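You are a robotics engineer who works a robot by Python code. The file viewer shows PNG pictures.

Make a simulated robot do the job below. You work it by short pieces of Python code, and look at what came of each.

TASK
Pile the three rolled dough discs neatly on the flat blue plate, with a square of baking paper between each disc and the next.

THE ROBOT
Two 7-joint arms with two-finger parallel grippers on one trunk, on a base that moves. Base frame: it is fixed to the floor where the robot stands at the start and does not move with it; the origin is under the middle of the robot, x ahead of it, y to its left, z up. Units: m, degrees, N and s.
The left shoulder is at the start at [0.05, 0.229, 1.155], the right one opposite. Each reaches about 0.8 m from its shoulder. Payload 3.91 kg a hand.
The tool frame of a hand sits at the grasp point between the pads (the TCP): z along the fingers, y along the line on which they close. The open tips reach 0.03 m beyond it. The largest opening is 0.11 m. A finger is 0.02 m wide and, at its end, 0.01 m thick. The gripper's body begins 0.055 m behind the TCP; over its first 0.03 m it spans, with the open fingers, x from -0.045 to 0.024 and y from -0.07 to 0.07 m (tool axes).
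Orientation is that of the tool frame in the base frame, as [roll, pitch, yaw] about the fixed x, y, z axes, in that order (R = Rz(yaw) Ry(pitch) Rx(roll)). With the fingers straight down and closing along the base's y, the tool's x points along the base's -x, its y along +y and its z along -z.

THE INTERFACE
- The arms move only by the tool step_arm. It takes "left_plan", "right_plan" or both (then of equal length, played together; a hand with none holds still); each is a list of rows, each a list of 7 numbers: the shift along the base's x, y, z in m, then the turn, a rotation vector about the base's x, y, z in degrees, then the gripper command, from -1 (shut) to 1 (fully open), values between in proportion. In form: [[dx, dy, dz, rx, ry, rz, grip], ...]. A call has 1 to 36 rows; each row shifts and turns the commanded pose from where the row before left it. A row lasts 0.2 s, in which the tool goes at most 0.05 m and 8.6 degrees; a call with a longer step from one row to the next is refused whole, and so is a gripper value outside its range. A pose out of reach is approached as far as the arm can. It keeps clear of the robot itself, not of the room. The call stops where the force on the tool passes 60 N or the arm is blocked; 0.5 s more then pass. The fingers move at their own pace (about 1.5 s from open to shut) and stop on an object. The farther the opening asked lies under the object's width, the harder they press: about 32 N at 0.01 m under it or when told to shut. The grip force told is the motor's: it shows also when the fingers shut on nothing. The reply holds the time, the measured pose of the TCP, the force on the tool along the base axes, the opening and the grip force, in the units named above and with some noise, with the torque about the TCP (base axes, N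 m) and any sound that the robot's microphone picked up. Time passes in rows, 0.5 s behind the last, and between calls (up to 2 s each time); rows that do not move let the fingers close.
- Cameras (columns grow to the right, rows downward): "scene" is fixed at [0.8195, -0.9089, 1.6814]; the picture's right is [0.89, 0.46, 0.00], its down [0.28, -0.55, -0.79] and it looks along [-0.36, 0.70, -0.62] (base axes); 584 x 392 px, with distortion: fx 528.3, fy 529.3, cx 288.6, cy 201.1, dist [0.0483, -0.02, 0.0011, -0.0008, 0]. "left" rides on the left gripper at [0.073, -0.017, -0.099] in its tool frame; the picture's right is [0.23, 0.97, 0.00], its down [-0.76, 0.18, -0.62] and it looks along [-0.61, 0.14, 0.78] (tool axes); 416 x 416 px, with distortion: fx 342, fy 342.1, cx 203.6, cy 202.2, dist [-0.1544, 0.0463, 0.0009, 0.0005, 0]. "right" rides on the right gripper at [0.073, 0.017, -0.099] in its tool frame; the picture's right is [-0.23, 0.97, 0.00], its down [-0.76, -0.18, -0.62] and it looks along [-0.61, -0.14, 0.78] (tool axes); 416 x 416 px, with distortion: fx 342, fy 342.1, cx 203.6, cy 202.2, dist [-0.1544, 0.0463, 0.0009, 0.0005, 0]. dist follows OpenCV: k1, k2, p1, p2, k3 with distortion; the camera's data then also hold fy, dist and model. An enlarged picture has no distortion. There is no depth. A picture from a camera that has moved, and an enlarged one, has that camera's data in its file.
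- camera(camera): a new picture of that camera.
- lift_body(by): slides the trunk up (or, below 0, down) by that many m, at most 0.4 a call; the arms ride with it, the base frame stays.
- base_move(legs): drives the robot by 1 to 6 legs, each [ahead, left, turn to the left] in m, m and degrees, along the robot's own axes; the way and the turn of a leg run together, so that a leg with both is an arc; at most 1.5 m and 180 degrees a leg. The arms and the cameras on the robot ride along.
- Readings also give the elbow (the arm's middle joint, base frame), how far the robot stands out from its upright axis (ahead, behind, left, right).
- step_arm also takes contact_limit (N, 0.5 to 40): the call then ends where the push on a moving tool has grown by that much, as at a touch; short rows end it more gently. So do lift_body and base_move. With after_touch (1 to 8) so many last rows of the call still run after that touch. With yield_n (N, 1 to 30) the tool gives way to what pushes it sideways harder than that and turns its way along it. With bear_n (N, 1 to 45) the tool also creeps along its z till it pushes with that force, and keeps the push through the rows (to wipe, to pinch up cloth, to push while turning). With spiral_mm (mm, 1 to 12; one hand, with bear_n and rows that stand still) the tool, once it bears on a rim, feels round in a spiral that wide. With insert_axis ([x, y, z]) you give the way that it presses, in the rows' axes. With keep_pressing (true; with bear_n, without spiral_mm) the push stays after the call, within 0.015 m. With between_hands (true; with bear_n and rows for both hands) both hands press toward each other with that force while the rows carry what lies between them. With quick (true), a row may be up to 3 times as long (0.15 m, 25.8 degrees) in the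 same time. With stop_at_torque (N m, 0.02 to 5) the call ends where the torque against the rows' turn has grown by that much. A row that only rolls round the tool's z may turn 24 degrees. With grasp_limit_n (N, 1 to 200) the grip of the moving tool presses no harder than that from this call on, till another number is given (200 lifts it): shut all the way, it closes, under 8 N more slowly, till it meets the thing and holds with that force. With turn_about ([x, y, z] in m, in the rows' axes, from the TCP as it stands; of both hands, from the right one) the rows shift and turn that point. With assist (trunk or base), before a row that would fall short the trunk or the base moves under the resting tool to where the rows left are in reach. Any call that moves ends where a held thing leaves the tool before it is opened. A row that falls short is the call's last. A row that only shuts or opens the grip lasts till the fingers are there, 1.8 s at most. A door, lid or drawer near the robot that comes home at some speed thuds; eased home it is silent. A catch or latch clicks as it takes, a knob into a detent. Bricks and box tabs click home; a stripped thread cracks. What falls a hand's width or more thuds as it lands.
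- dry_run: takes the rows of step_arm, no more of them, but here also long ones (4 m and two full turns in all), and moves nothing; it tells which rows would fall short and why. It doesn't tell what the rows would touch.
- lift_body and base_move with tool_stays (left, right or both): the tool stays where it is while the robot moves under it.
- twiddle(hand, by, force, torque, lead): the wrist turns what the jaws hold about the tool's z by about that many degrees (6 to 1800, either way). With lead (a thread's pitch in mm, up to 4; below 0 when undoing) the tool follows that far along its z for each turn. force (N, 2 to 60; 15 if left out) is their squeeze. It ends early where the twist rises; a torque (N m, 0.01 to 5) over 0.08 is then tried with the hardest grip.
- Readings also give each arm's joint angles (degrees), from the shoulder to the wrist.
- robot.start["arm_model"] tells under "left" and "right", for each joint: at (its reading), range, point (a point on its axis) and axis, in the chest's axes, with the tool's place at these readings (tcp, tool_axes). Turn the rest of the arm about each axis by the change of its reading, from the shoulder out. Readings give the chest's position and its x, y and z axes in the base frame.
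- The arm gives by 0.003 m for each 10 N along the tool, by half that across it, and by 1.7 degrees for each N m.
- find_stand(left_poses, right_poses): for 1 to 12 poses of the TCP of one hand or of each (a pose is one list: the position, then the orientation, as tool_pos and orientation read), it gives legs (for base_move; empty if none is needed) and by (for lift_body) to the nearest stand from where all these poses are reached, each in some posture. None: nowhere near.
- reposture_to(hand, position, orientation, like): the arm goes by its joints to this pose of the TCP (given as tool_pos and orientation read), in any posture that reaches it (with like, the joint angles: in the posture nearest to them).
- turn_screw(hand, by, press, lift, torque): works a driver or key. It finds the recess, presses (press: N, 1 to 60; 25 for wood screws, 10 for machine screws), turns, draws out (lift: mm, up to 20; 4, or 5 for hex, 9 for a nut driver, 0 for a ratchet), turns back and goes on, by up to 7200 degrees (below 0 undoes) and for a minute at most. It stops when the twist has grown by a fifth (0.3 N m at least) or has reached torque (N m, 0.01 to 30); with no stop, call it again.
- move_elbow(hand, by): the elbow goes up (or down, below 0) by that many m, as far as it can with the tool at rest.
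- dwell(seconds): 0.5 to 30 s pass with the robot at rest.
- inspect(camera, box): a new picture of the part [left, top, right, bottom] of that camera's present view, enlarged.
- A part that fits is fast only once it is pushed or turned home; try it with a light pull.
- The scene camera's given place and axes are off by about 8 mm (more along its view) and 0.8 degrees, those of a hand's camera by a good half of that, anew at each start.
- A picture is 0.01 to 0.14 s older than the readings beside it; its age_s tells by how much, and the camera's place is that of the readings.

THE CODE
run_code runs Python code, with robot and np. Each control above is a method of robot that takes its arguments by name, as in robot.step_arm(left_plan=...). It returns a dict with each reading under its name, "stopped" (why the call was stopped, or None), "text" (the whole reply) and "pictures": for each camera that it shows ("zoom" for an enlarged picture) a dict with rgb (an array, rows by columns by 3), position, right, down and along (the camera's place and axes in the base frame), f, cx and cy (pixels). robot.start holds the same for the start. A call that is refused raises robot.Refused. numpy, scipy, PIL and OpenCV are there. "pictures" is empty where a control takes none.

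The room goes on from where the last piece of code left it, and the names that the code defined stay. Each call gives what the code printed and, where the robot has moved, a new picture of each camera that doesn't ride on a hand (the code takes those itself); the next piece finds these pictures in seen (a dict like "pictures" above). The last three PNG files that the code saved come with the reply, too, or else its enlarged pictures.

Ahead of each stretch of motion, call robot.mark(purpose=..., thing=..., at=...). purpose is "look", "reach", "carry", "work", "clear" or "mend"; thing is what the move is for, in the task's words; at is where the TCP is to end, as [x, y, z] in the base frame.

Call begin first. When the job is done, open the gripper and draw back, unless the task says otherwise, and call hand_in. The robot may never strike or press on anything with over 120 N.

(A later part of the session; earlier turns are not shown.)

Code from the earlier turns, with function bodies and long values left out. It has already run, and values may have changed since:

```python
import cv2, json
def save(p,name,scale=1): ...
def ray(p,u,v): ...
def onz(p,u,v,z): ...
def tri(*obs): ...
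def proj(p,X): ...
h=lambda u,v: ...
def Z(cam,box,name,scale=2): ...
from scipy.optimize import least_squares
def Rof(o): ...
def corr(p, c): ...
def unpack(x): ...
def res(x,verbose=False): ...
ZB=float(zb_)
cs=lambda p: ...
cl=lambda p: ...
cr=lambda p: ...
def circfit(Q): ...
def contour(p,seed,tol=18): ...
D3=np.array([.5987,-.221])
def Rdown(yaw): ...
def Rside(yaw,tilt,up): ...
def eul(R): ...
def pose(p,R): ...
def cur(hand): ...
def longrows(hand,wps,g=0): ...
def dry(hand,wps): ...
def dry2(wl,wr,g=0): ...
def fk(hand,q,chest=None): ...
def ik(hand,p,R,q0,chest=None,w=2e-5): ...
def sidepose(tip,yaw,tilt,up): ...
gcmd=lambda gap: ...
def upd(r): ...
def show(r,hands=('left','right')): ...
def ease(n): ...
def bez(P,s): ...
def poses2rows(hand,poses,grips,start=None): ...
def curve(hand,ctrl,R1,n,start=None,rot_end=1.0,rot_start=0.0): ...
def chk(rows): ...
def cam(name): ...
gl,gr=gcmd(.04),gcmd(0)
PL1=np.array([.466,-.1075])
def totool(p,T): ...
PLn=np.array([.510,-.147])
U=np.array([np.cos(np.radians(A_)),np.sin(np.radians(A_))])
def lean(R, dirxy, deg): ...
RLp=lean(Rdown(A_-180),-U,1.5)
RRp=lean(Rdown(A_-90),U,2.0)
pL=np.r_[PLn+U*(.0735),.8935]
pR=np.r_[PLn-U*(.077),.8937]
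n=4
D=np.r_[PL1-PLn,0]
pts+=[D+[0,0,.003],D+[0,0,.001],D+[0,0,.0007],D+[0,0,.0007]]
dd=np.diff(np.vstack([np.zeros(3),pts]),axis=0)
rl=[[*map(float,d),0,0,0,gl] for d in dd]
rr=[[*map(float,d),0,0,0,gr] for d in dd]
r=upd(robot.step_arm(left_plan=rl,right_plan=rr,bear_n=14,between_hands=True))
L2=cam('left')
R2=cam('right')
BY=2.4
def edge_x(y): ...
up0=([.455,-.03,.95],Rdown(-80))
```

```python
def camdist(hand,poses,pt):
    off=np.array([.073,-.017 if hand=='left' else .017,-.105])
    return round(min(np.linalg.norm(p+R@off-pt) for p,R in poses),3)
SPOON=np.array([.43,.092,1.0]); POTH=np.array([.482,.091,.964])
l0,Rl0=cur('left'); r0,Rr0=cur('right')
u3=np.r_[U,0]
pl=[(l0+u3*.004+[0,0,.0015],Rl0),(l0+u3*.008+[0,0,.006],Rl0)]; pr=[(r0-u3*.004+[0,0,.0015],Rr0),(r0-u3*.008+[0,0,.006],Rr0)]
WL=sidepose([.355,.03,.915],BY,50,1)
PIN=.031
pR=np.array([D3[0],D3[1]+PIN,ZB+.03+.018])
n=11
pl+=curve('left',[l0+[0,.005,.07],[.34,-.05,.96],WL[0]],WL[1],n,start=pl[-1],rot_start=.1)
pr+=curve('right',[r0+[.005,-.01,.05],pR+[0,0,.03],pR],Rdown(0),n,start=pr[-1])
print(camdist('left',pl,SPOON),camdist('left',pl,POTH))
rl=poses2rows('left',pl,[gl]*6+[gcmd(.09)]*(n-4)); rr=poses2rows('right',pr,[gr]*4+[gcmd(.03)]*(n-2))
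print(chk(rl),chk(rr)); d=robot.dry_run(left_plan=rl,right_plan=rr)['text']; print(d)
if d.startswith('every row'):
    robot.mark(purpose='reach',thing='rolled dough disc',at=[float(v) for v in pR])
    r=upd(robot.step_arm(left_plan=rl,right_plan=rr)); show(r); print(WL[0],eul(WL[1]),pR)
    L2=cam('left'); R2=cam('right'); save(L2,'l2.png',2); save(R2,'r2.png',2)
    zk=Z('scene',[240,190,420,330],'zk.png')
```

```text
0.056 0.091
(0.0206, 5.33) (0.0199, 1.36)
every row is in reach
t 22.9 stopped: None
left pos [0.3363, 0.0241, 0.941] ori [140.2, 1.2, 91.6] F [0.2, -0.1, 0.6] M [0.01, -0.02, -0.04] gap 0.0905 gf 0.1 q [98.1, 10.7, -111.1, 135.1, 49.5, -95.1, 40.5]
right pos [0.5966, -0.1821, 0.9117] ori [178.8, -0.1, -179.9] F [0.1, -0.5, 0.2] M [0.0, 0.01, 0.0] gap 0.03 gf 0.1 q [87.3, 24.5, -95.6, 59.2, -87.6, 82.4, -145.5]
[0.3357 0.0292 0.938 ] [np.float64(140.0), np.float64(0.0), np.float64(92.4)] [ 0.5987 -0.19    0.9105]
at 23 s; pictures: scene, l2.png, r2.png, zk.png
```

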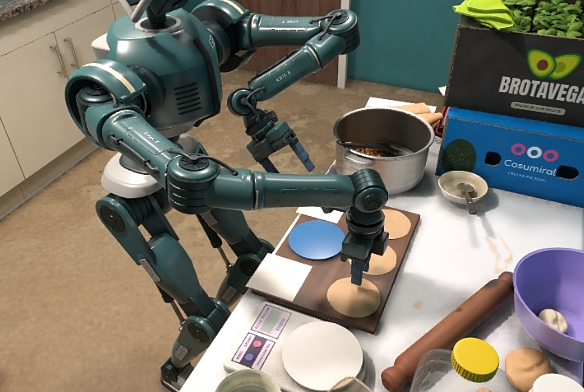

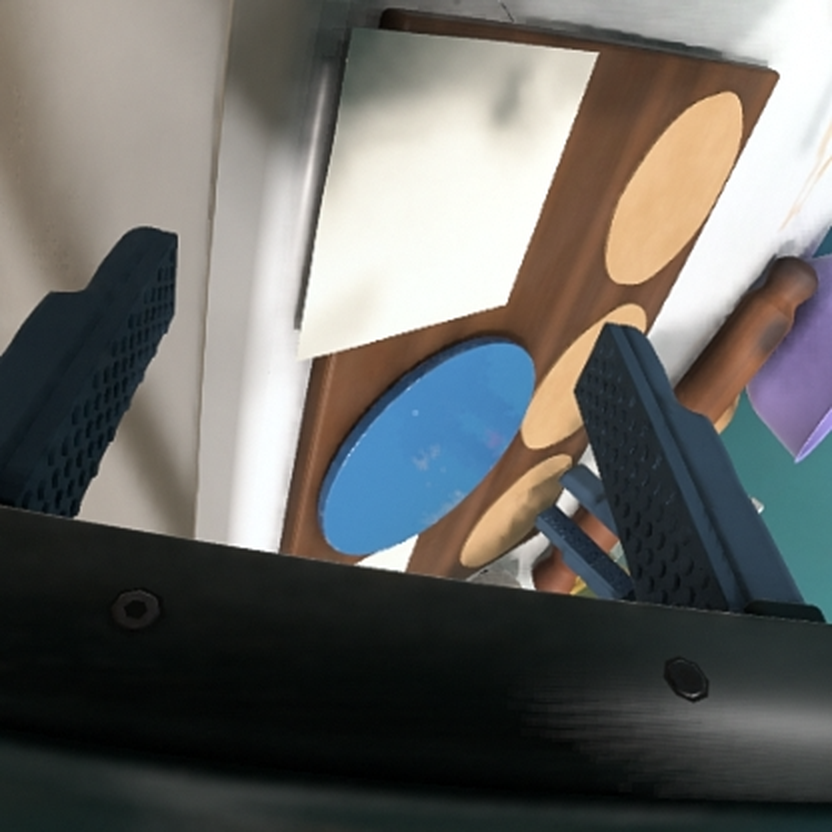

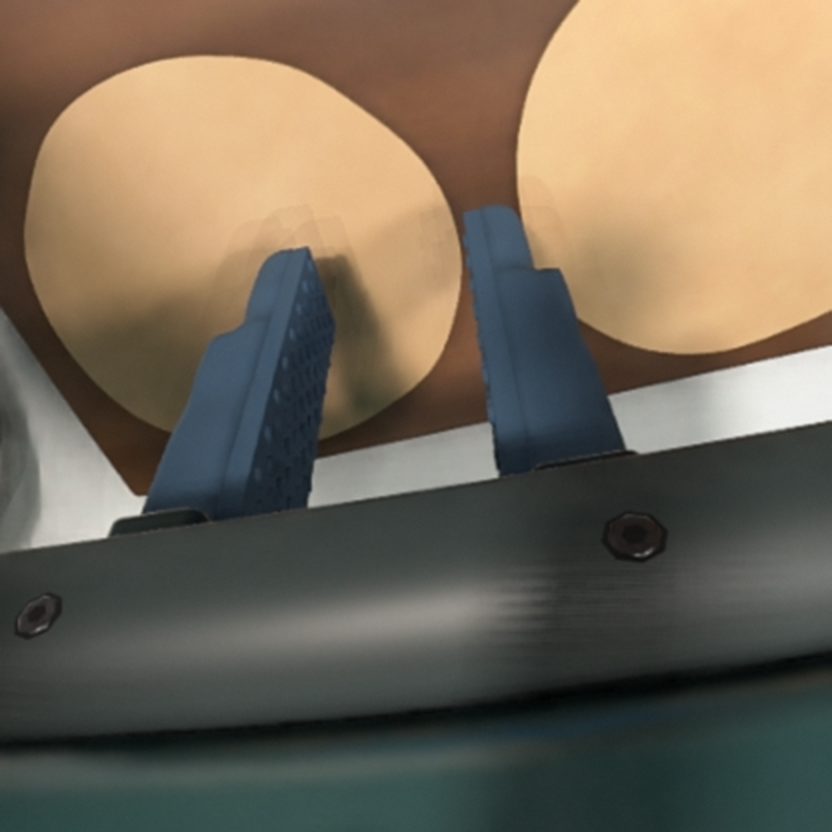

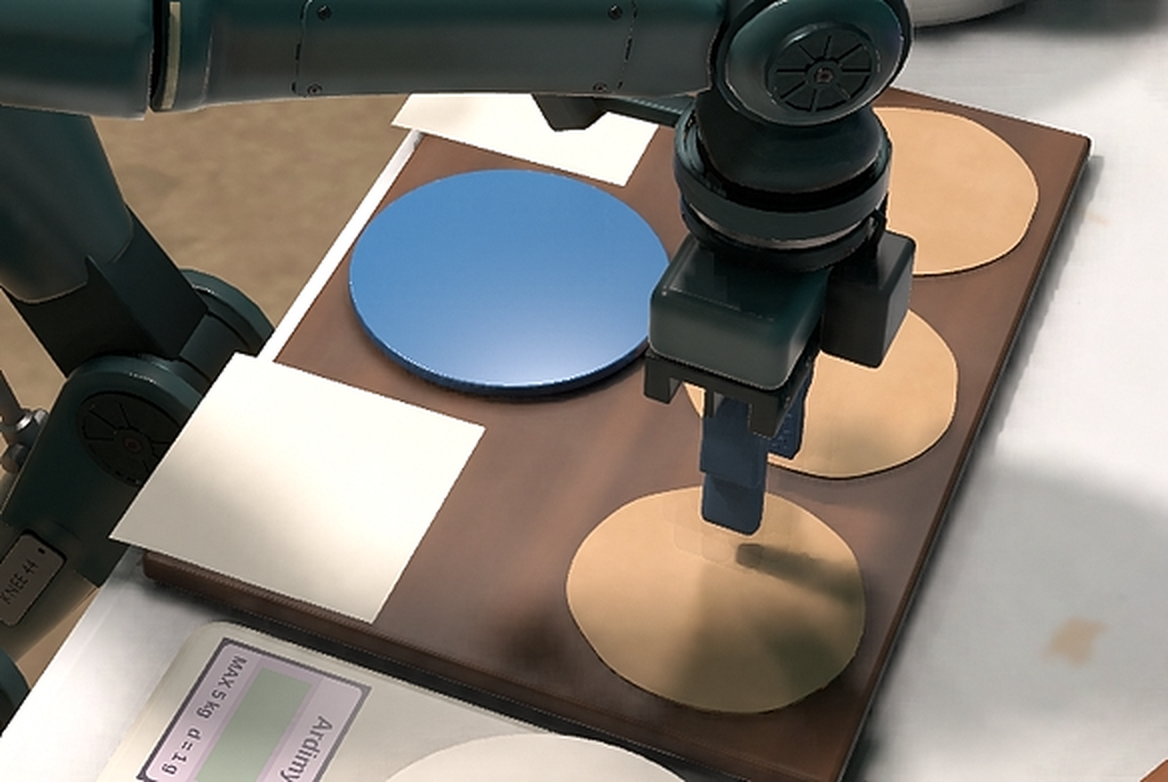

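```python
def ortho(p,z,x0,x1,y0,y1,res=.0005):
    # top view: rows = -x (far is up), cols = -y
    xs=np.arange(x1,x0,-res); ys=np.arange(y1,y0,-res); X,Y=np.meshgrid(xs,ys,indexing='ij')
    uv=proj(p,np.c_[X.ravel(),Y.ravel(),np.full(X.size,z)]).reshape(X.shape+(2,)).astype(np.float32)
    return cv2.remap(p['rgb'],uv[...,0],uv[...,1],cv2.INTER_CUBIC),xs,ys
d3R=[(200,55),(290,66),(370,115),(430,175),(462,260),(440,360),(380,417),(325,440),(165,432),(100,393),(45,320),(25,240),(45,140),(110,75)]
Q=np.array([onz(cr(R2),*h(*q),ZB+.002) for q in d3R]); print(circfit(Q)); print(Q[:,:2])
plS=[(349,285),(400,359),(520,387),(600,368),(640,340),(510,169),(420,192),(620,200),(665,258)]
print('plate',circfit([onz(cs(zk),*h(*q),ZB+.008) for q in plS]))
plL=[(500,342),(534,375),(500,452),(420,530),(345,555),(323,510),(352,440),(430,368)]
print('plate L',circfit([onz(cl(L2),*h(*q),ZB+.008) for q in plL]))
print('paper1',[onz(cl(L2),*h(*q),ZB) for q in [(352,28),(599,53),(508,304),(297,360)]])
```

```text
(array([ 0.599, -0.221]), np.float64(0.05249518938445113), array([ 0.0001,  0.0001, -0.0012, -0.0002,  0.0006,  0.0007, -0.0004,
       -0.0008,  0.0007,  0.0007, -0.0006, -0.0011,  0.0003,  0.0011]))
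[[ 0.5475 -0.2101]
 [ 0.5542 -0.1934]
 [ 0.5675 -0.1805]
 [ 0.583  -0.1712]
 [ 0.6046 -0.1682]
 [ 0.6312 -0.1787]
 [ 0.6459 -0.1983]
 [ 0.6503 -0.2154]
 [ 0.6368 -0.2585]
 [ 0.6196 -0.27  ]
 [ 0.595  -0.2727]
 [ 0.574  -0.2659]
 [ 0.5542 -0.2491]
 [ 0.546  -0.2293]]
plate (array([ 0.4659, -0.1065]), np.float64(0.06302710780543952), array([ 0.0003,  0.0013,  0.0001, -0.0006, -0.001 ,  0.001 , -0.0024,
        0.0012, -0.0001]))
plate L (array([ 0.4618, -0.1028]), np.float64(0.06320399789703246), array([-0.0004,  0.0012, -0.0011,  0.0002,  0.0008, -0.0013,  0.0011,
       -0.0005]))
paper1 [array([0.3713, 0.0713, 0.8625]), array([0.4775, 0.0761, 0.8625]), array([ 0.4838, -0.029 ,  0.8625]), array([ 0.3773, -0.0323,  0.8625])]
at 23 s; pictures: none, as the robot has not moved
```

```python
PL=np.array([.4663,-.1072]); D3=np.array([.599,-.221])
pR=np.array([D3[0],D3[1]+.0305,ZB+.03+.002])
n=4
rr=poses2rows('right',curve('right',[pR+[0,0,.008],pR],Rdown(0),n),[gcmd(.03)]*n)
robot.mark(purpose='reach',thing='rolled dough disc',at=[float(v) for v in pR])
r=upd(robot.step_arm(right_plan=rr,contact_limit=2.5)); show(r,['right'])
robot.mark(purpose='work',thing='rolled dough disc',at=[float(v) for v in pR])
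rr=[[0,0,0,0,0,0,gcmd(.03)]]*3+[[0,0,0,0,0,0,gcmd(.001)]]*3
r=upd(robot.step_arm(right_plan=rr,bear_n=5)); show(r,['right']); print(r.get('right_mean force'))
L2=cam('left'); R2=cam('right'); save(R2,'r2.png',2)
zk=Z('scene',[315,262,395,325],'zk.png'); zl=Z('left',[210,190,330,310],'zl.png')
```

```text
t 24.2 stopped: None
right pos [0.5982, -0.192, 0.8943] ori [180.0, -0.1, -179.9] F [0.2, 0.0, 0.7] M [0.02, 0.01, 0.01] gap 0.03 gf 0.1 q [85.9, 24.2, -96.4, 57.5, -88.7, 81.3, -146.7]
t 30.4 stopped: None
right pos [0.5992, -0.1914, 0.893] ori [-180.0, 0.5, -179.9] F [1.9, 0.7, 4.8] M [0.03, -0.03, -0.01] gap 0.0033 gf 12.8 q [85.8, 24.4, -96.4, 58.0, -89.1, 80.7, -146.3]
[0.64, -0.07, 4.92]
at 30 s; pictures: scene, r2.png, zk.png, zl.png
```

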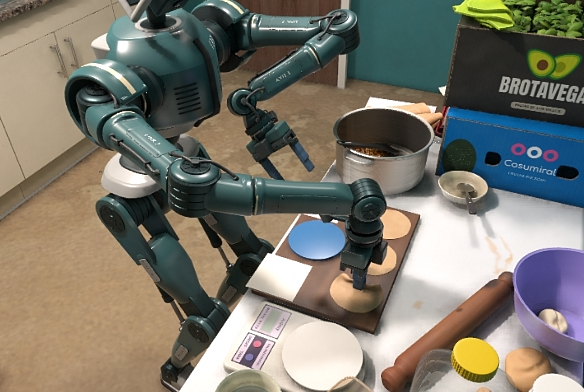

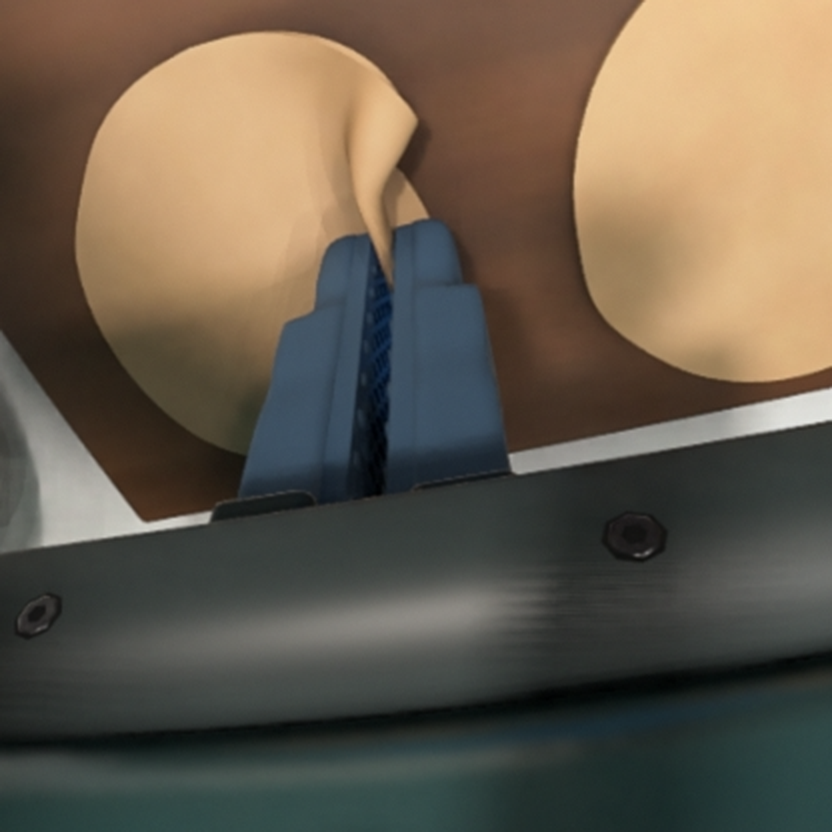

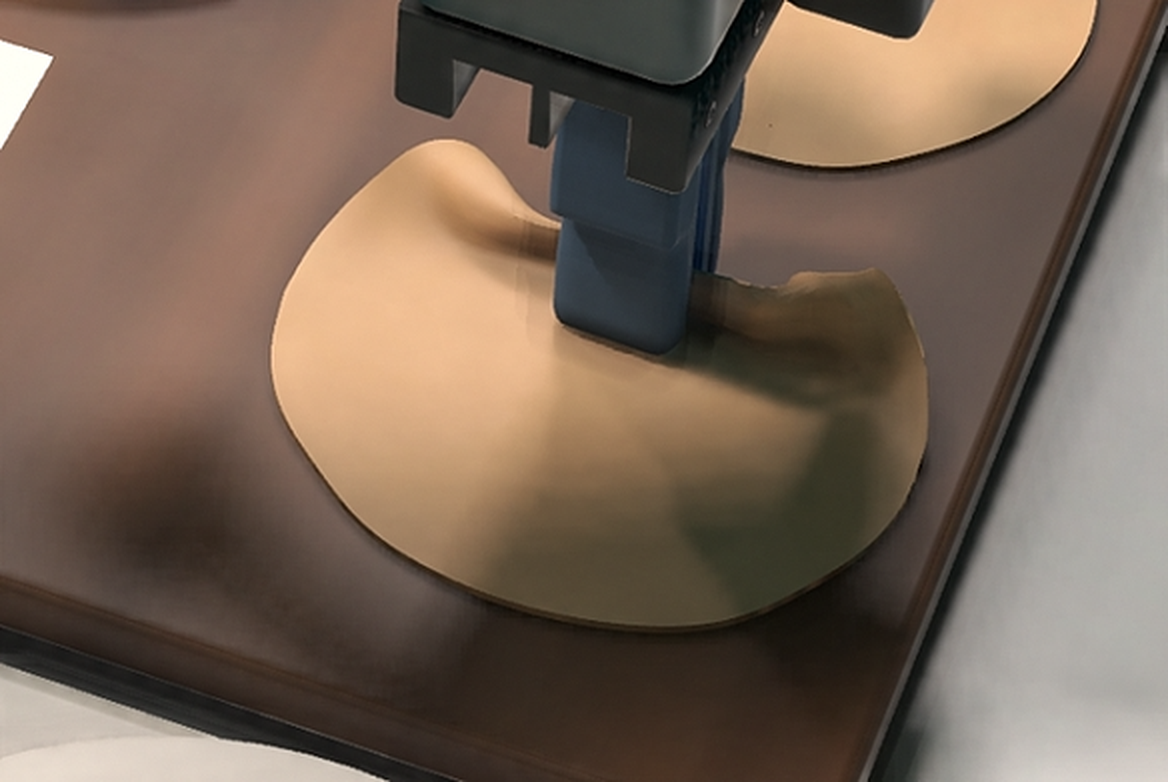

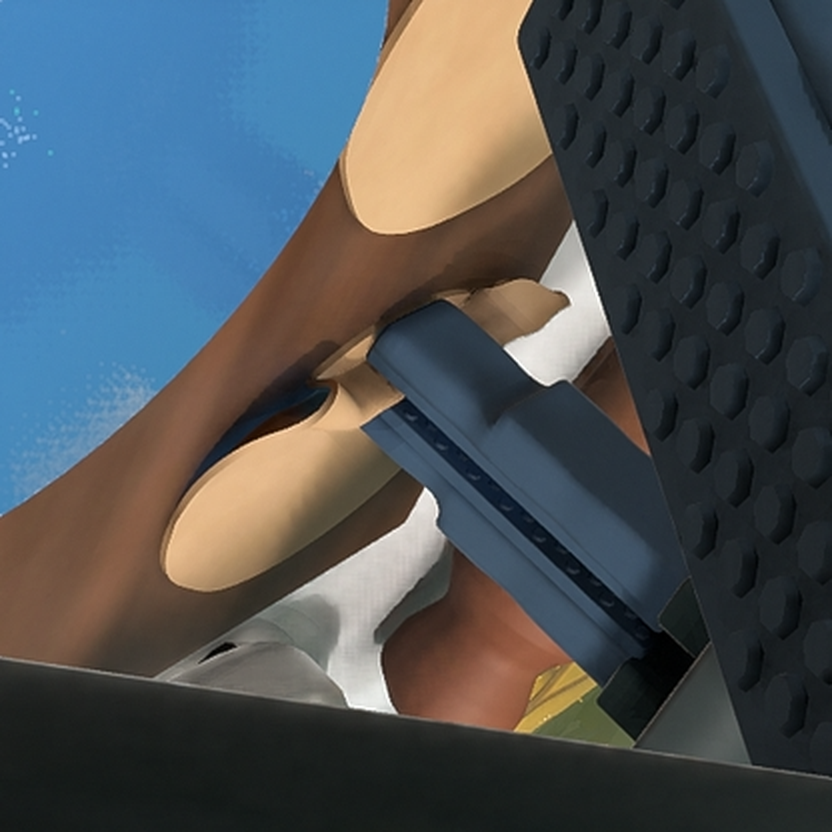

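```python
GH=gcmd(.001)
Q0=np.array([onz(cr(R2),*h(*q),ZB+.002) for q in [(77,240),(95,135),(105,335),(165,410),(150,72)]]); print('far edge when pinched',Q0[:,:2], cur('right')[0])
r0,_=cur('right')
pR=np.array([.575,-.185,ZB+.03+.085])
n=8
rr=poses2rows('right',curve('right',[r0+[0,0,.06],pR],Rdown(0),n),[GH]*n)
robot.mark(purpose='carry',thing='rolled dough disc',at=[float(PL[0]),float(PL[1]+.017),.903])
r=upd(robot.step_arm(right_plan=rr)); show(r,['right'])
L2=cam('left'); R2=cam('right'); save(R2,'r2.png',2)
zk=Z('scene',[305,235,405,320],'zk.png'); zl=Z('left',[200,180,360,340],'zl.png')
```

```text
far edge when pinched [[ 0.5759 -0.2522]
 [ 0.5572 -0.2381]
 [ 0.5987 -0.2576]
 [ 0.6221 -0.2537]
 [ 0.5496 -0.2232]] [ 0.5992 -0.1914  0.893 ]
t 32.5 stopped: None
right pos [0.5733, -0.1857, 0.9739] ori [-180.0, -0.7, -180.0] F [0.5, -0.2, 0.1] M [-0.03, -0.01, -0.02] gap 0.0032 gf 12.5 q [93.4, 28.7, -93.9, 68.2, -86.1, 89.4, -140.6]
at 33 s; pictures: scene, r2.png, zk.png, zl.png
```

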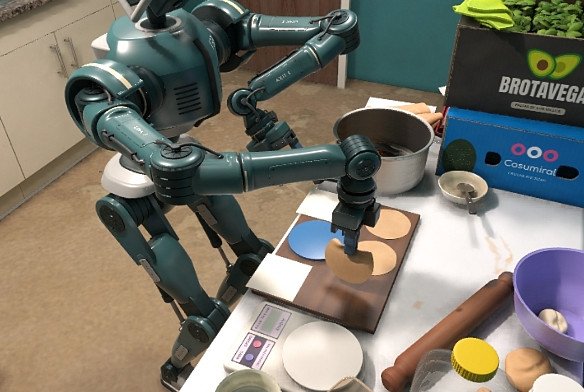

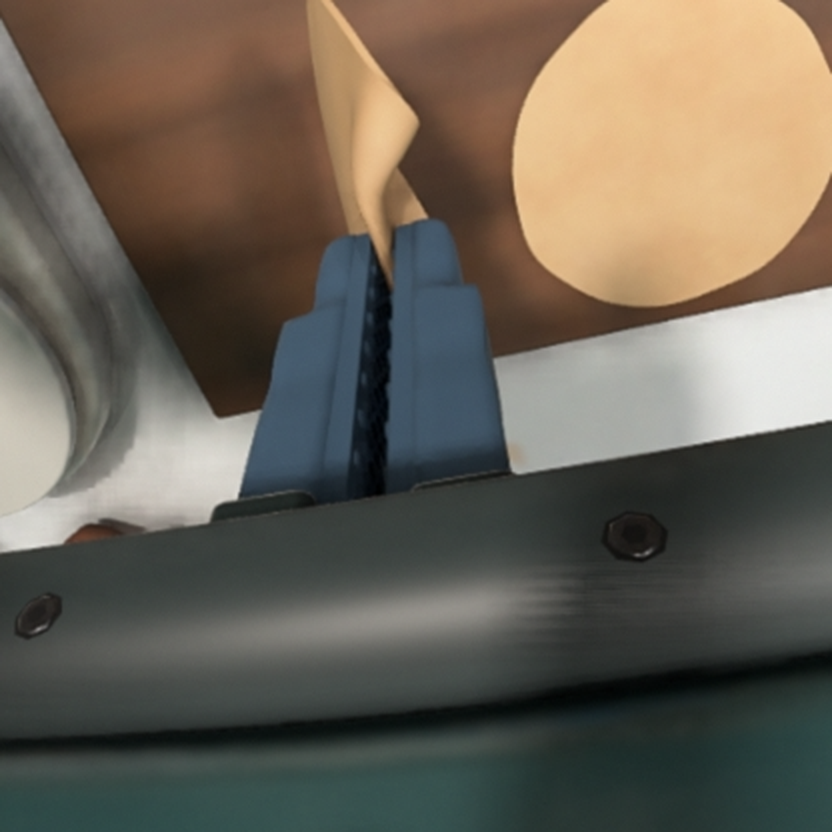

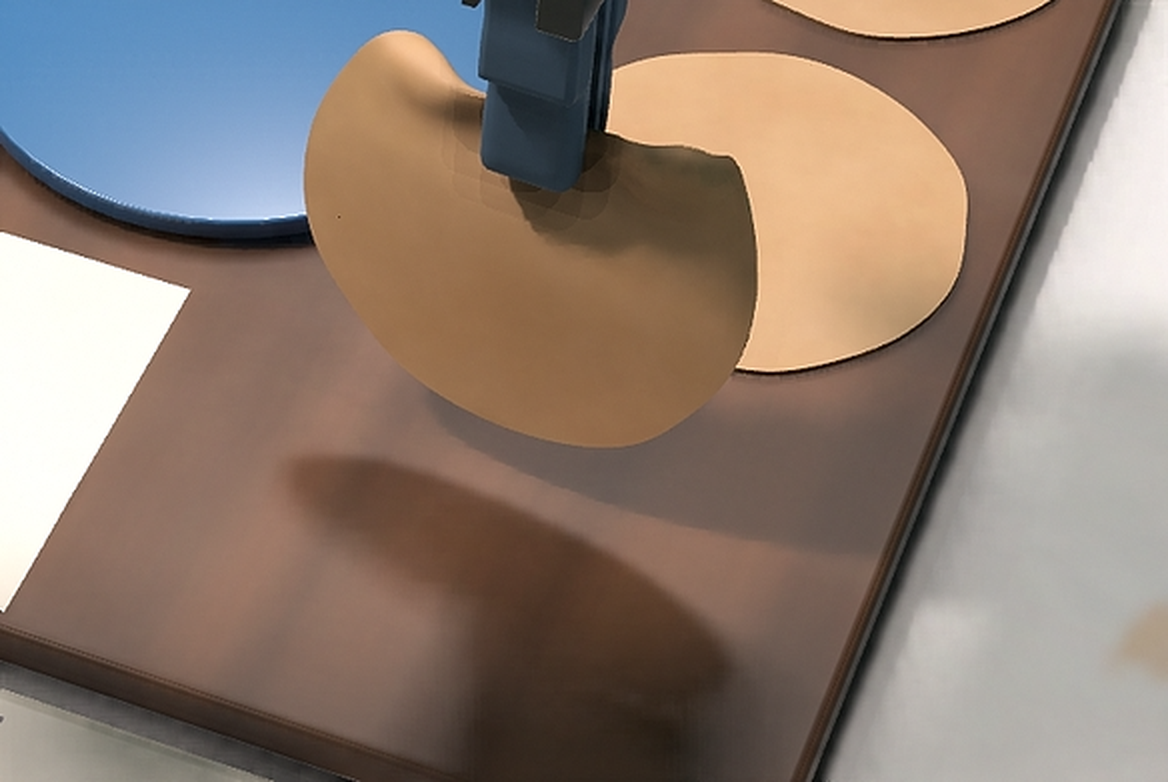

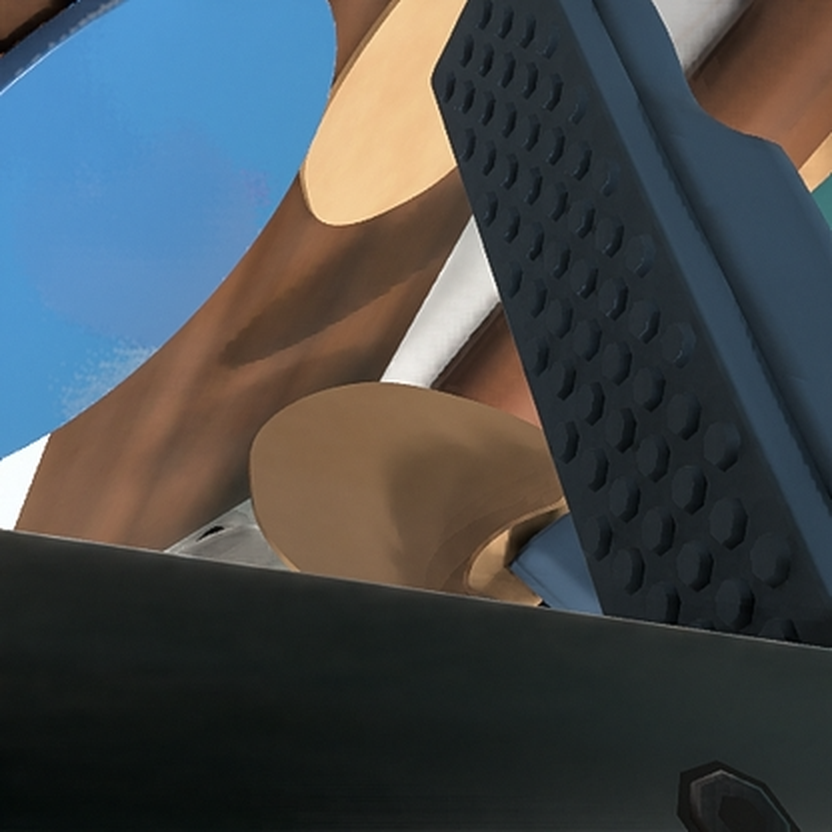

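```python
def onx(p,u,v,x):
    o,d=ray(p,u,v); return o+d*(x-o[0])/d[0]
t,_=cur('right'); tip=t-[0,0,.03]
for q in [(420,388),(470,418),(520,436),(570,445),(620,446)]: print('scene',q,onx(cs(zk),*h(*q),t[0])-tip)
for q in [(252,460),(265,425),(290,402),(330,387),(380,382)]: print('left',q,onx(cl(zl),*h(*q),t[0])-tip)
```

```text
scene (420, 388) [ 0.     -0.0677 -0.006 ]
scene (470, 418) [ 0.     -0.0357 -0.0455]
scene (520, 436) [ 0.     -0.0012 -0.0845]
scene (570, 445) [ 0.      0.0361 -0.1235]
scene (620, 446) [ 0.      0.0762 -0.1629]
left (252, 460) [ 0.     -0.0431 -0.0692]
left (265, 425) [ 0.     -0.03   -0.0707]
left (290, 402) [ 0.     -0.0173 -0.0676]
left (330, 387) [ 0.     -0.0036 -0.0601]
left (380, 382) [ 0.      0.0094 -0.0495]
at 33 s; pictures: none, as the robot has not moved
```

```python
def drape(c,ztop,sgn,off=.0137,hang=(.017,.066),Rr=None,n1=9,n2=9,clear=.004):
    # c: pile centre, sgn: +1 when the pinch is at the disc's +y rim
    Rr=Rdown(0) if Rr is None else Rr
    ye=c[1]-sgn*.0525
    a=np.array([c[0],ye+sgn*(hang[0]-.002),ztop+hang[1]+.003+.03])
    b=np.array([c[0],c[1]+sgn*off,ztop+clear+.03])
    r0,_=cur('right')
    P1=curve('right',[[ (r0[0]+a[0])/2,a[1]-sgn*.005,max(r0[2],a[2])+.012],a+[0,-sgn*.003,.010],a],Rr,n1)
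    m=(a+b)/2+[0,sgn*.003,.002]
    P2=curve('right',[m,b],Rr,n2,start=P1[-1])
    return P1+P2
ZP=.870
PP=drape(PL,ZP,+1)
rr=poses2rows('right',PP,[GH]*len(PP))+[[0,0,0,0,0,0,GH]]
print(chk(rr),robot.dry_run(right_plan=rr)['text'])
robot.mark(purpose='carry',thing='rolled dough disc',at=[float(v) for v in PP[-1][0]])
r=upd(robot.step_arm(right_plan=rr)); show(r,['right']); print(PP[-1][0])
R2=cam('right'); save(R2,'r2.png',2)
zk=Z('scene',[275,205,365,275],'zk.png'); zl=Z('left',[140,150,290,300],'zl.png')
```

```text
(0.0203, 0.1) every row is in reach
t 36.8 stopped: None
right pos [0.466, -0.0917, 0.9038] ori [180.0, 0.3, 180.0] F [-0.2, -0.4, -0.1] M [-0.01, 0.02, 0.01] gap 0.0032 gf 13.4 q [87.9, 28.1, -97.6, 95.1, -93.0, 81.5, -112.7]
[ 0.4663 -0.0935  0.904 ]
at 37 s; pictures: scene, r2.png, zk.png, zl.png
```

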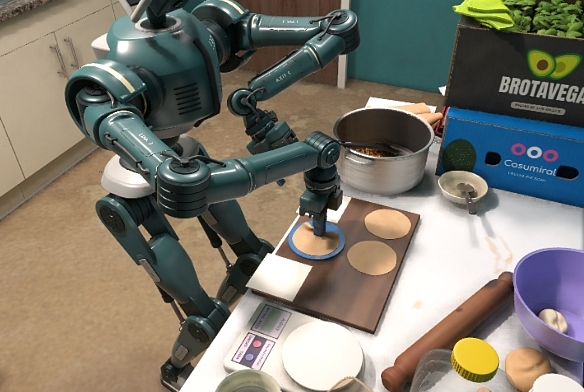

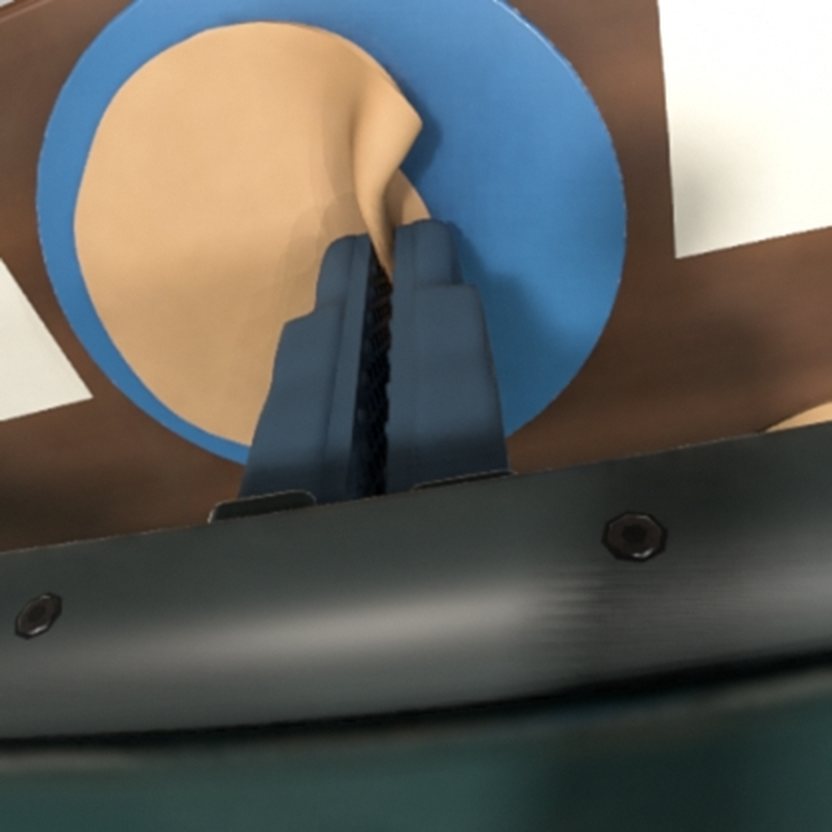

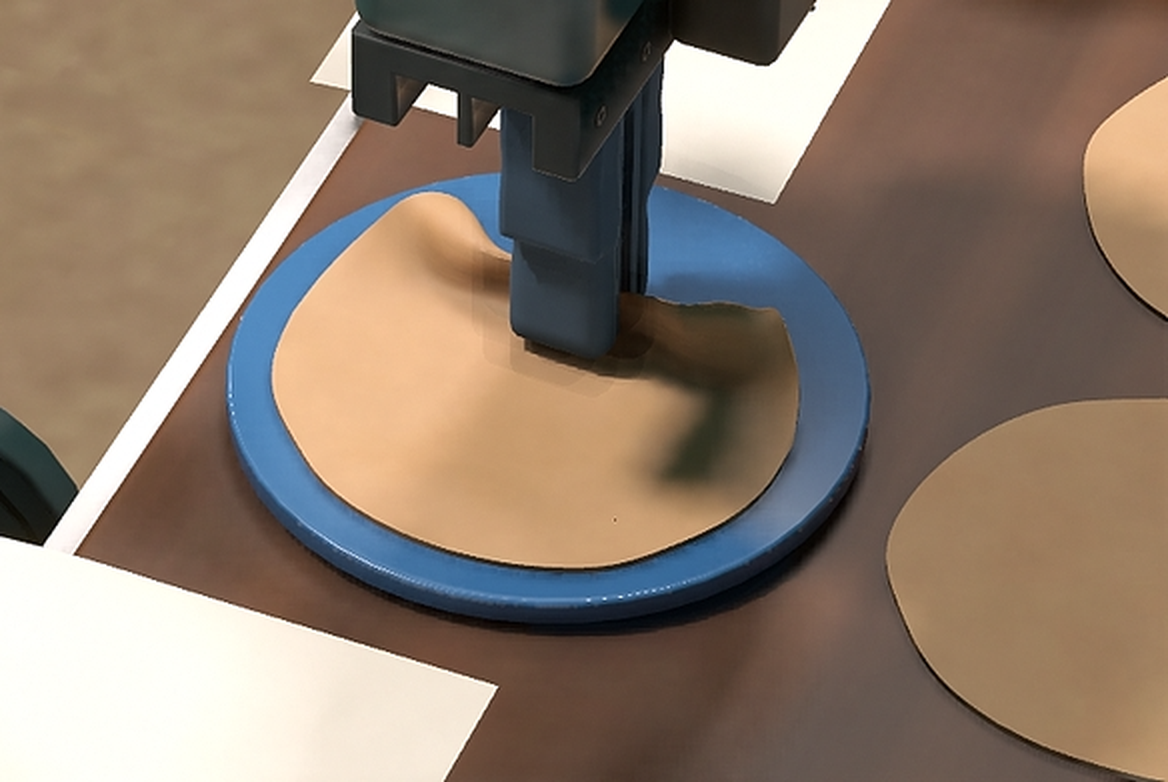

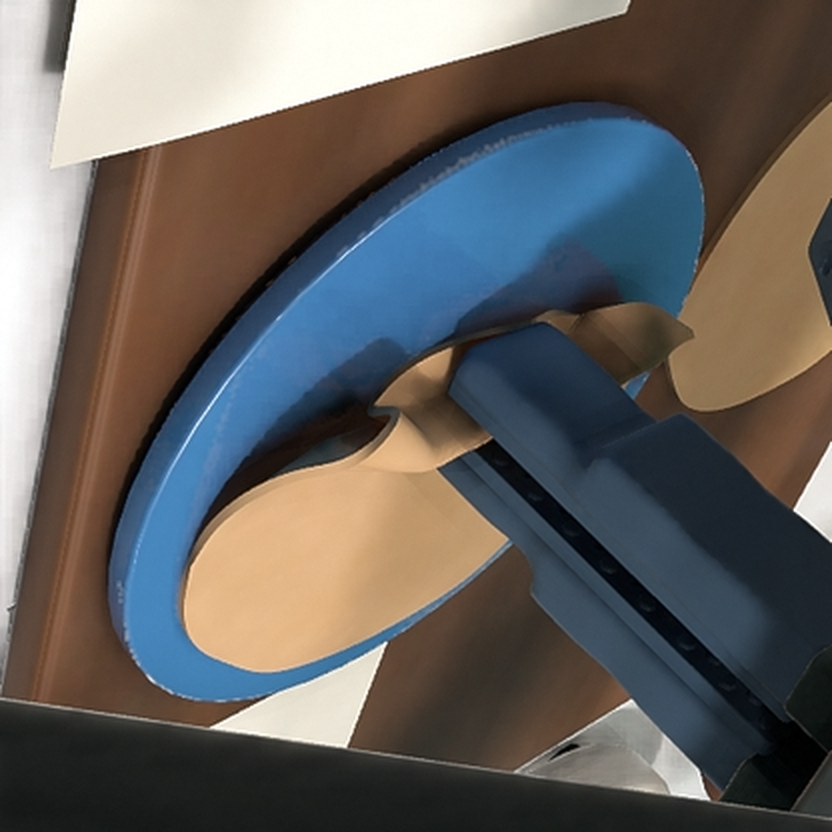

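```python
def fixfit(Q,R):
    Q=np.array(Q)[:,:2]; s=least_squares(lambda c:np.linalg.norm(Q-c,axis=1)-R,circfit(Q)[0]); return s.x,s.fun
pr_=[(37,200),(60,90),(92,20),(75,325),(150,415),(245,464),(627,225),(590,95),(520,12),(585,360),(507,437)]
dr_=[(75,230),(95,128),(150,55),(230,22),(105,325),(170,408),(248,447)]
print('R plate',circfit([onz(cr(R2),*h(*q),ZP) for q in pr_])[:2],'disc',fixfit([onz(cr(R2),*h(*q),ZP+.002) for q in dr_],.0525))
ps_=[(230,370),(300,525),(420,587),(570,607),(720,577),(830,495),(868,390),(800,260),(660,185),(480,174),(330,228)]
ds_=[(273,370),(310,465),(400,535),(560,568),(680,545),(770,480),(799,400)]
print('S plate',circfit([onz(cs(zk),*h(*q),ZP) for q in ps_])[:2],'disc',fixfit([onz(cs(zk),*h(*q),ZP+.002) for q in ds_],.0525))
```

```text
R plate (array([ 0.466 , -0.1061]), np.float64(0.06378832265549848)) disc (array([ 0.4663, -0.1091]), array([-0.0007,  0.0001,  0.0013,  0.0004, -0.0014,  0.001 ,  0.0011]))
S plate (array([ 0.4663, -0.1059]), np.float64(0.06356020367924309)) disc (array([ 0.4658, -0.1086]), array([ 0.0003, -0.0011, -0.0005,  0.0005,  0.0008, -0.0001, -0.0013]))
at 37 s; pictures: none, as the robot has not moved
```

```python
PL=np.array([.4661,-.106])
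rr=[[0,.003,0,0,0,0,GH],[0,.001,0,0,0,0,GH],[0,.004,0,0,0,0,gcmd(.012)],[0,.004,0,0,0,0,gcmd(.022)],[0,.003,.001,0,0,0,gcmd(.030)],[0,.001,.005,0,0,0,gcmd(.030)],[.002,0,.012,0,0,0,gcmd(.030)],[.004,0,.010,0,0,0,gcmd(.030)]]
t,_=cur('right')
robot.mark(purpose='clear',thing='rolled dough disc',at=[float(v) for v in t+np.array(rr)[:,:3].sum(0)])
r=upd(robot.step_arm(right_plan=rr)); show(r,['right'])
R2=cam('right'); save(R2,'r2.png',2)
zk=Z('scene',[275,205,365,275],'zk.png'); zl=Z('left',[140,150,290,300],'zl.png')
```

```text
t 38.8 stopped: None
right pos [0.4752, -0.0786, 0.9328] ori [180.0, 0.3, 179.9] F [-0.9, -0.5, 0.8] M [0.01, 0.04, -0.04] gap 0.0296 gf 0.0 q [90.3, 25.5, -95.5, 92.4, -90.3, 84.5, -113.0]
at 39 s; pictures: scene, r2.png, zk.png, zl.png
```

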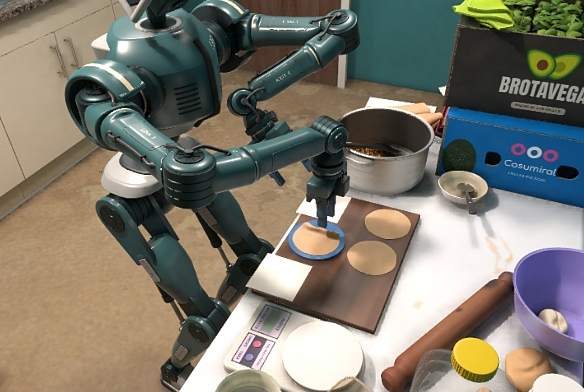

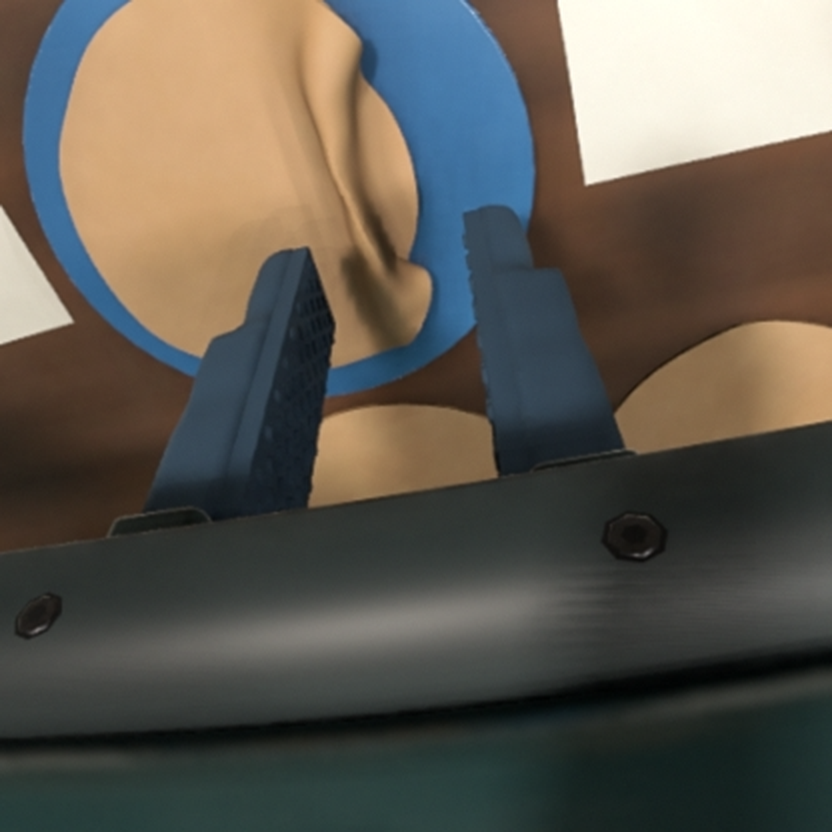

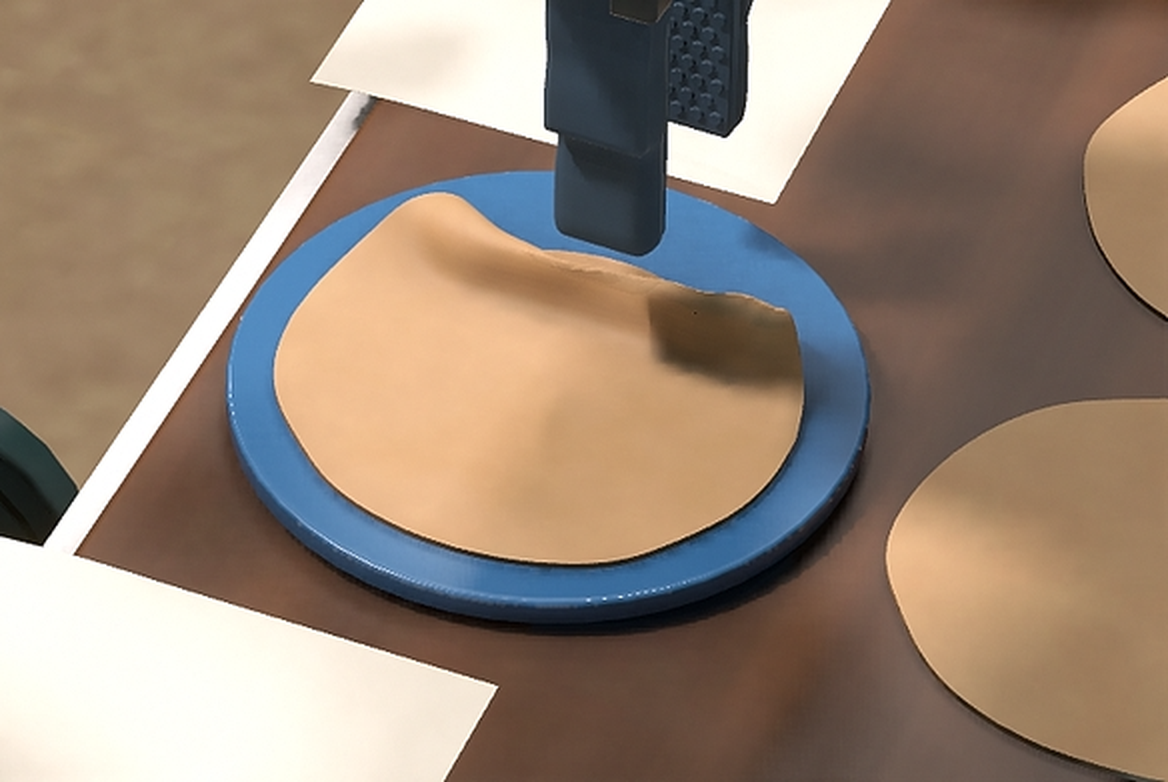

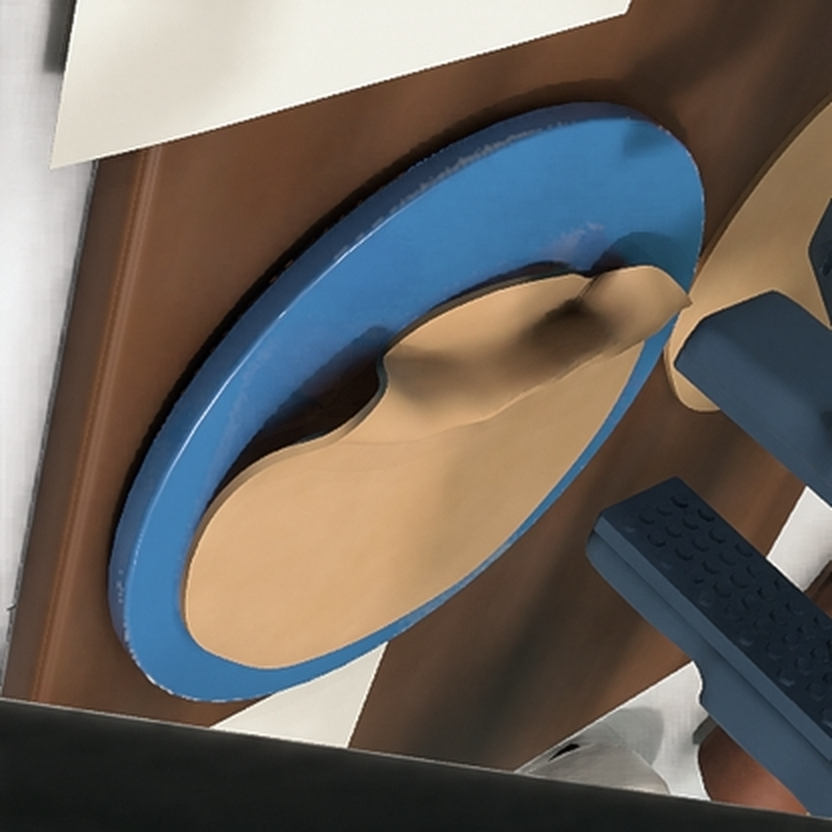

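```python
R3=cam('right'); save(R3,'r3.png',2)
zk=Z('scene',[275,205,365,275],'zk.png'); zl=Z('left',[140,150,290,300],'zl.png')
```

```text
at 39 s; pictures: r3.png, zk.png, zl.png
```

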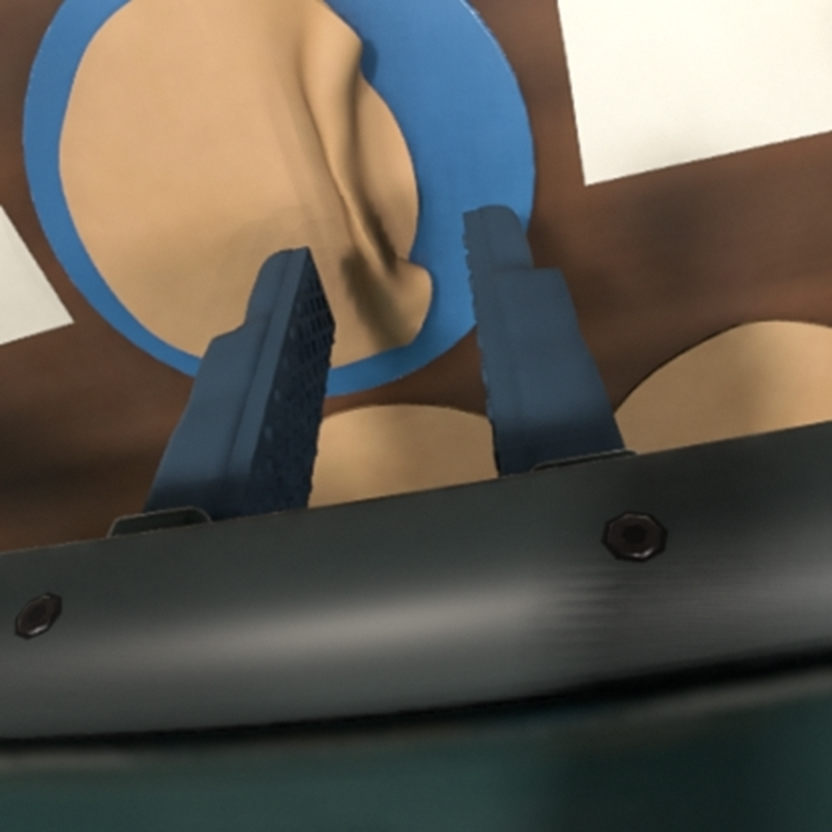

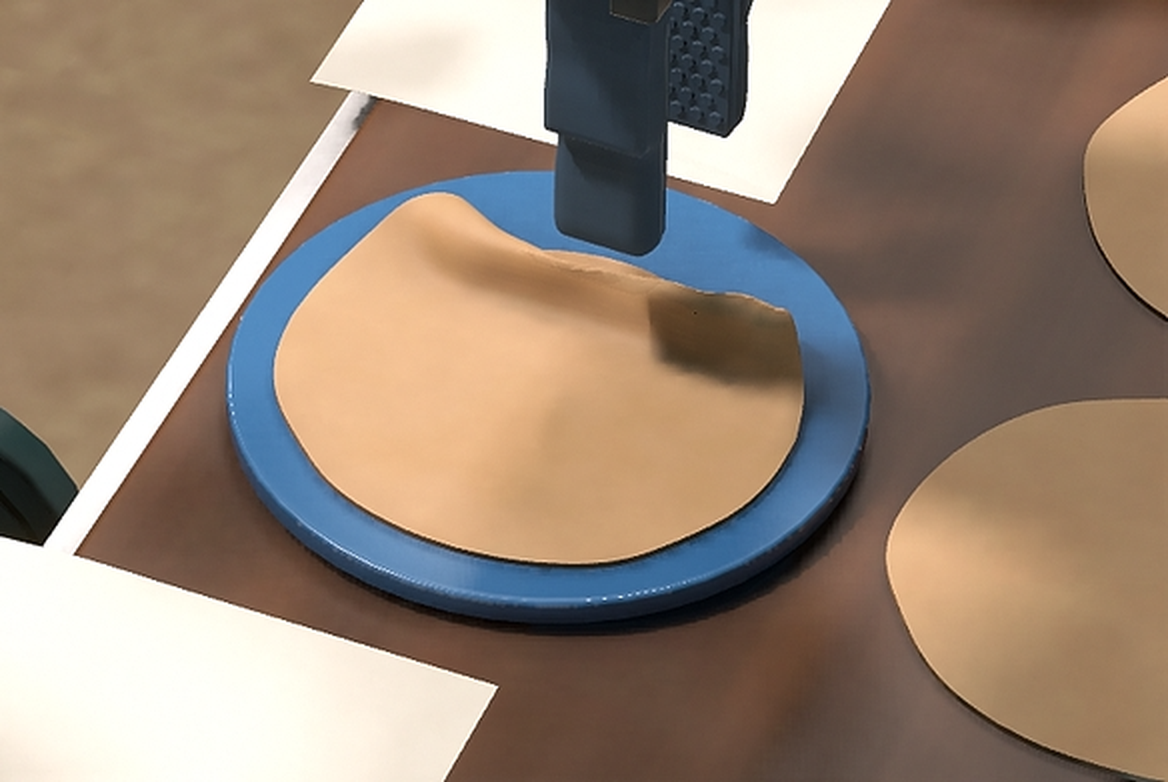

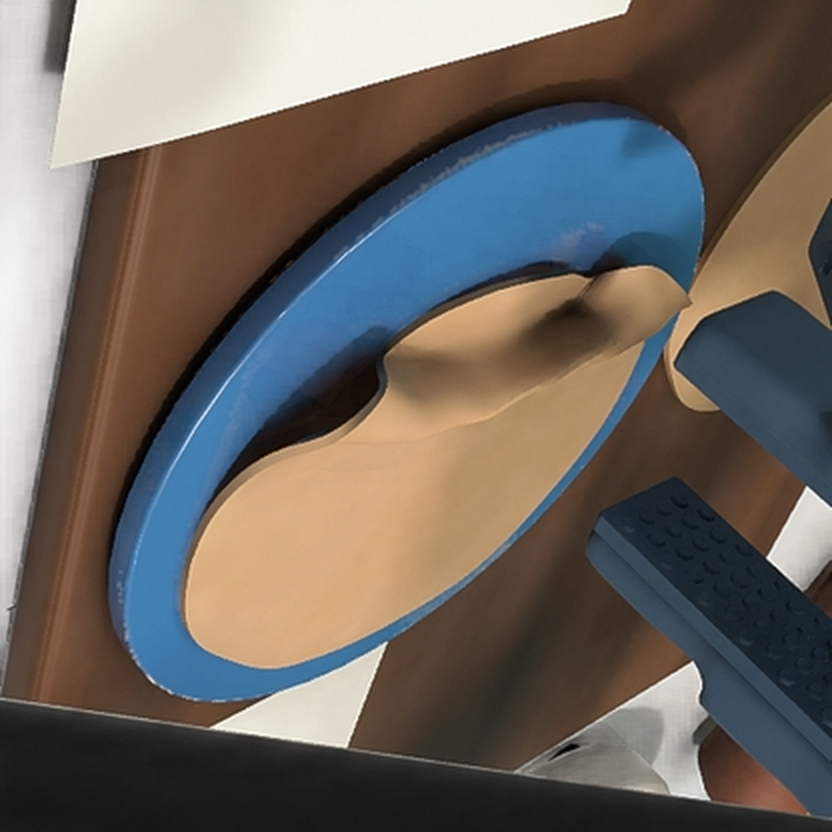

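```python
r=upd(robot.dwell(seconds=3)); show(r,['right'])
R3=cam('right'); save(R3,'r3.png',2)
zk=Z('scene',[275,205,365,275],'zk.png'); zl=Z('left',[140,150,290,300],'zl.png')
print('flap edge',[onz(cr(R3),*h(*q),ZP+.002)[:2] for q in [(385,105),(410,155),(418,205),(412,255)]])
for z in (.006,.010,.014,.018): print(z,'crest',[onz(cr(R3),*h(*q),ZP+z)[:2] for q in [(320,130),(345,200),(370,250)]],[onz(cs(zk),*h(*q),ZP+z)[:2] for q in [(545,255),(600,272),(660,282)]],[onz(cl(zl),*h(*q),ZP+z)[:2] for q in [(470,425),(540,390)]])
```

```text
t 41.8 stopped: None
right pos [0.4748, -0.0786, 0.9323] ori [180.0, 0.3, 180.0] F [-0.8, 1.0, -0.5] M [0.0, -0.02, 0.03] gap 0.0296 gf 0.0 q [90.2, 25.5, -95.5, 92.4, -90.3, 84.4, -113.0]
flap edge [array([ 0.4503, -0.0737]), array([ 0.4629, -0.0709]), array([ 0.4756, -0.0718]), array([ 0.4885, -0.0762])]
0.006 crest [array([ 0.4513, -0.0888]), array([ 0.4687, -0.088 ]), array([ 0.4828, -0.0856])] [array([ 0.4532, -0.0782]), array([ 0.4653, -0.0781]), array([ 0.4773, -0.0757])] [array([ 0.4665, -0.0998]), array([ 0.4831, -0.098 ])]
0.01 crest [array([ 0.4502, -0.088 ]), array([ 0.4672, -0.0872]), array([ 0.4809, -0.0849])] [array([ 0.455 , -0.0824]), array([ 0.467 , -0.0823]), array([ 0.479 , -0.0799])] [array([ 0.4601, -0.0936]), array([ 0.4762, -0.0919])]
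0.014 crest [array([ 0.4491, -0.0873]), array([ 0.4657, -0.0864]), array([ 0.479 , -0.0842])] [array([ 0.4568, -0.0866]), array([ 0.4688, -0.0865]), array([ 0.4807, -0.0841])] [array([ 0.4536, -0.0874]), array([ 0.4693, -0.0857])]
0.018 crest [array([ 0.4481, -0.0865]), array([ 0.4642, -0.0857]), array([ 0.4771, -0.0835])] [array([ 0.4586, -0.0908]), array([ 0.4705, -0.0907]), array([ 0.4824, -0.0883])] [array([ 0.4472, -0.0813]), array([ 0.4623, -0.0796])]
at 42 s; pictures: scene, r3.png, zk.png, zl.png
```

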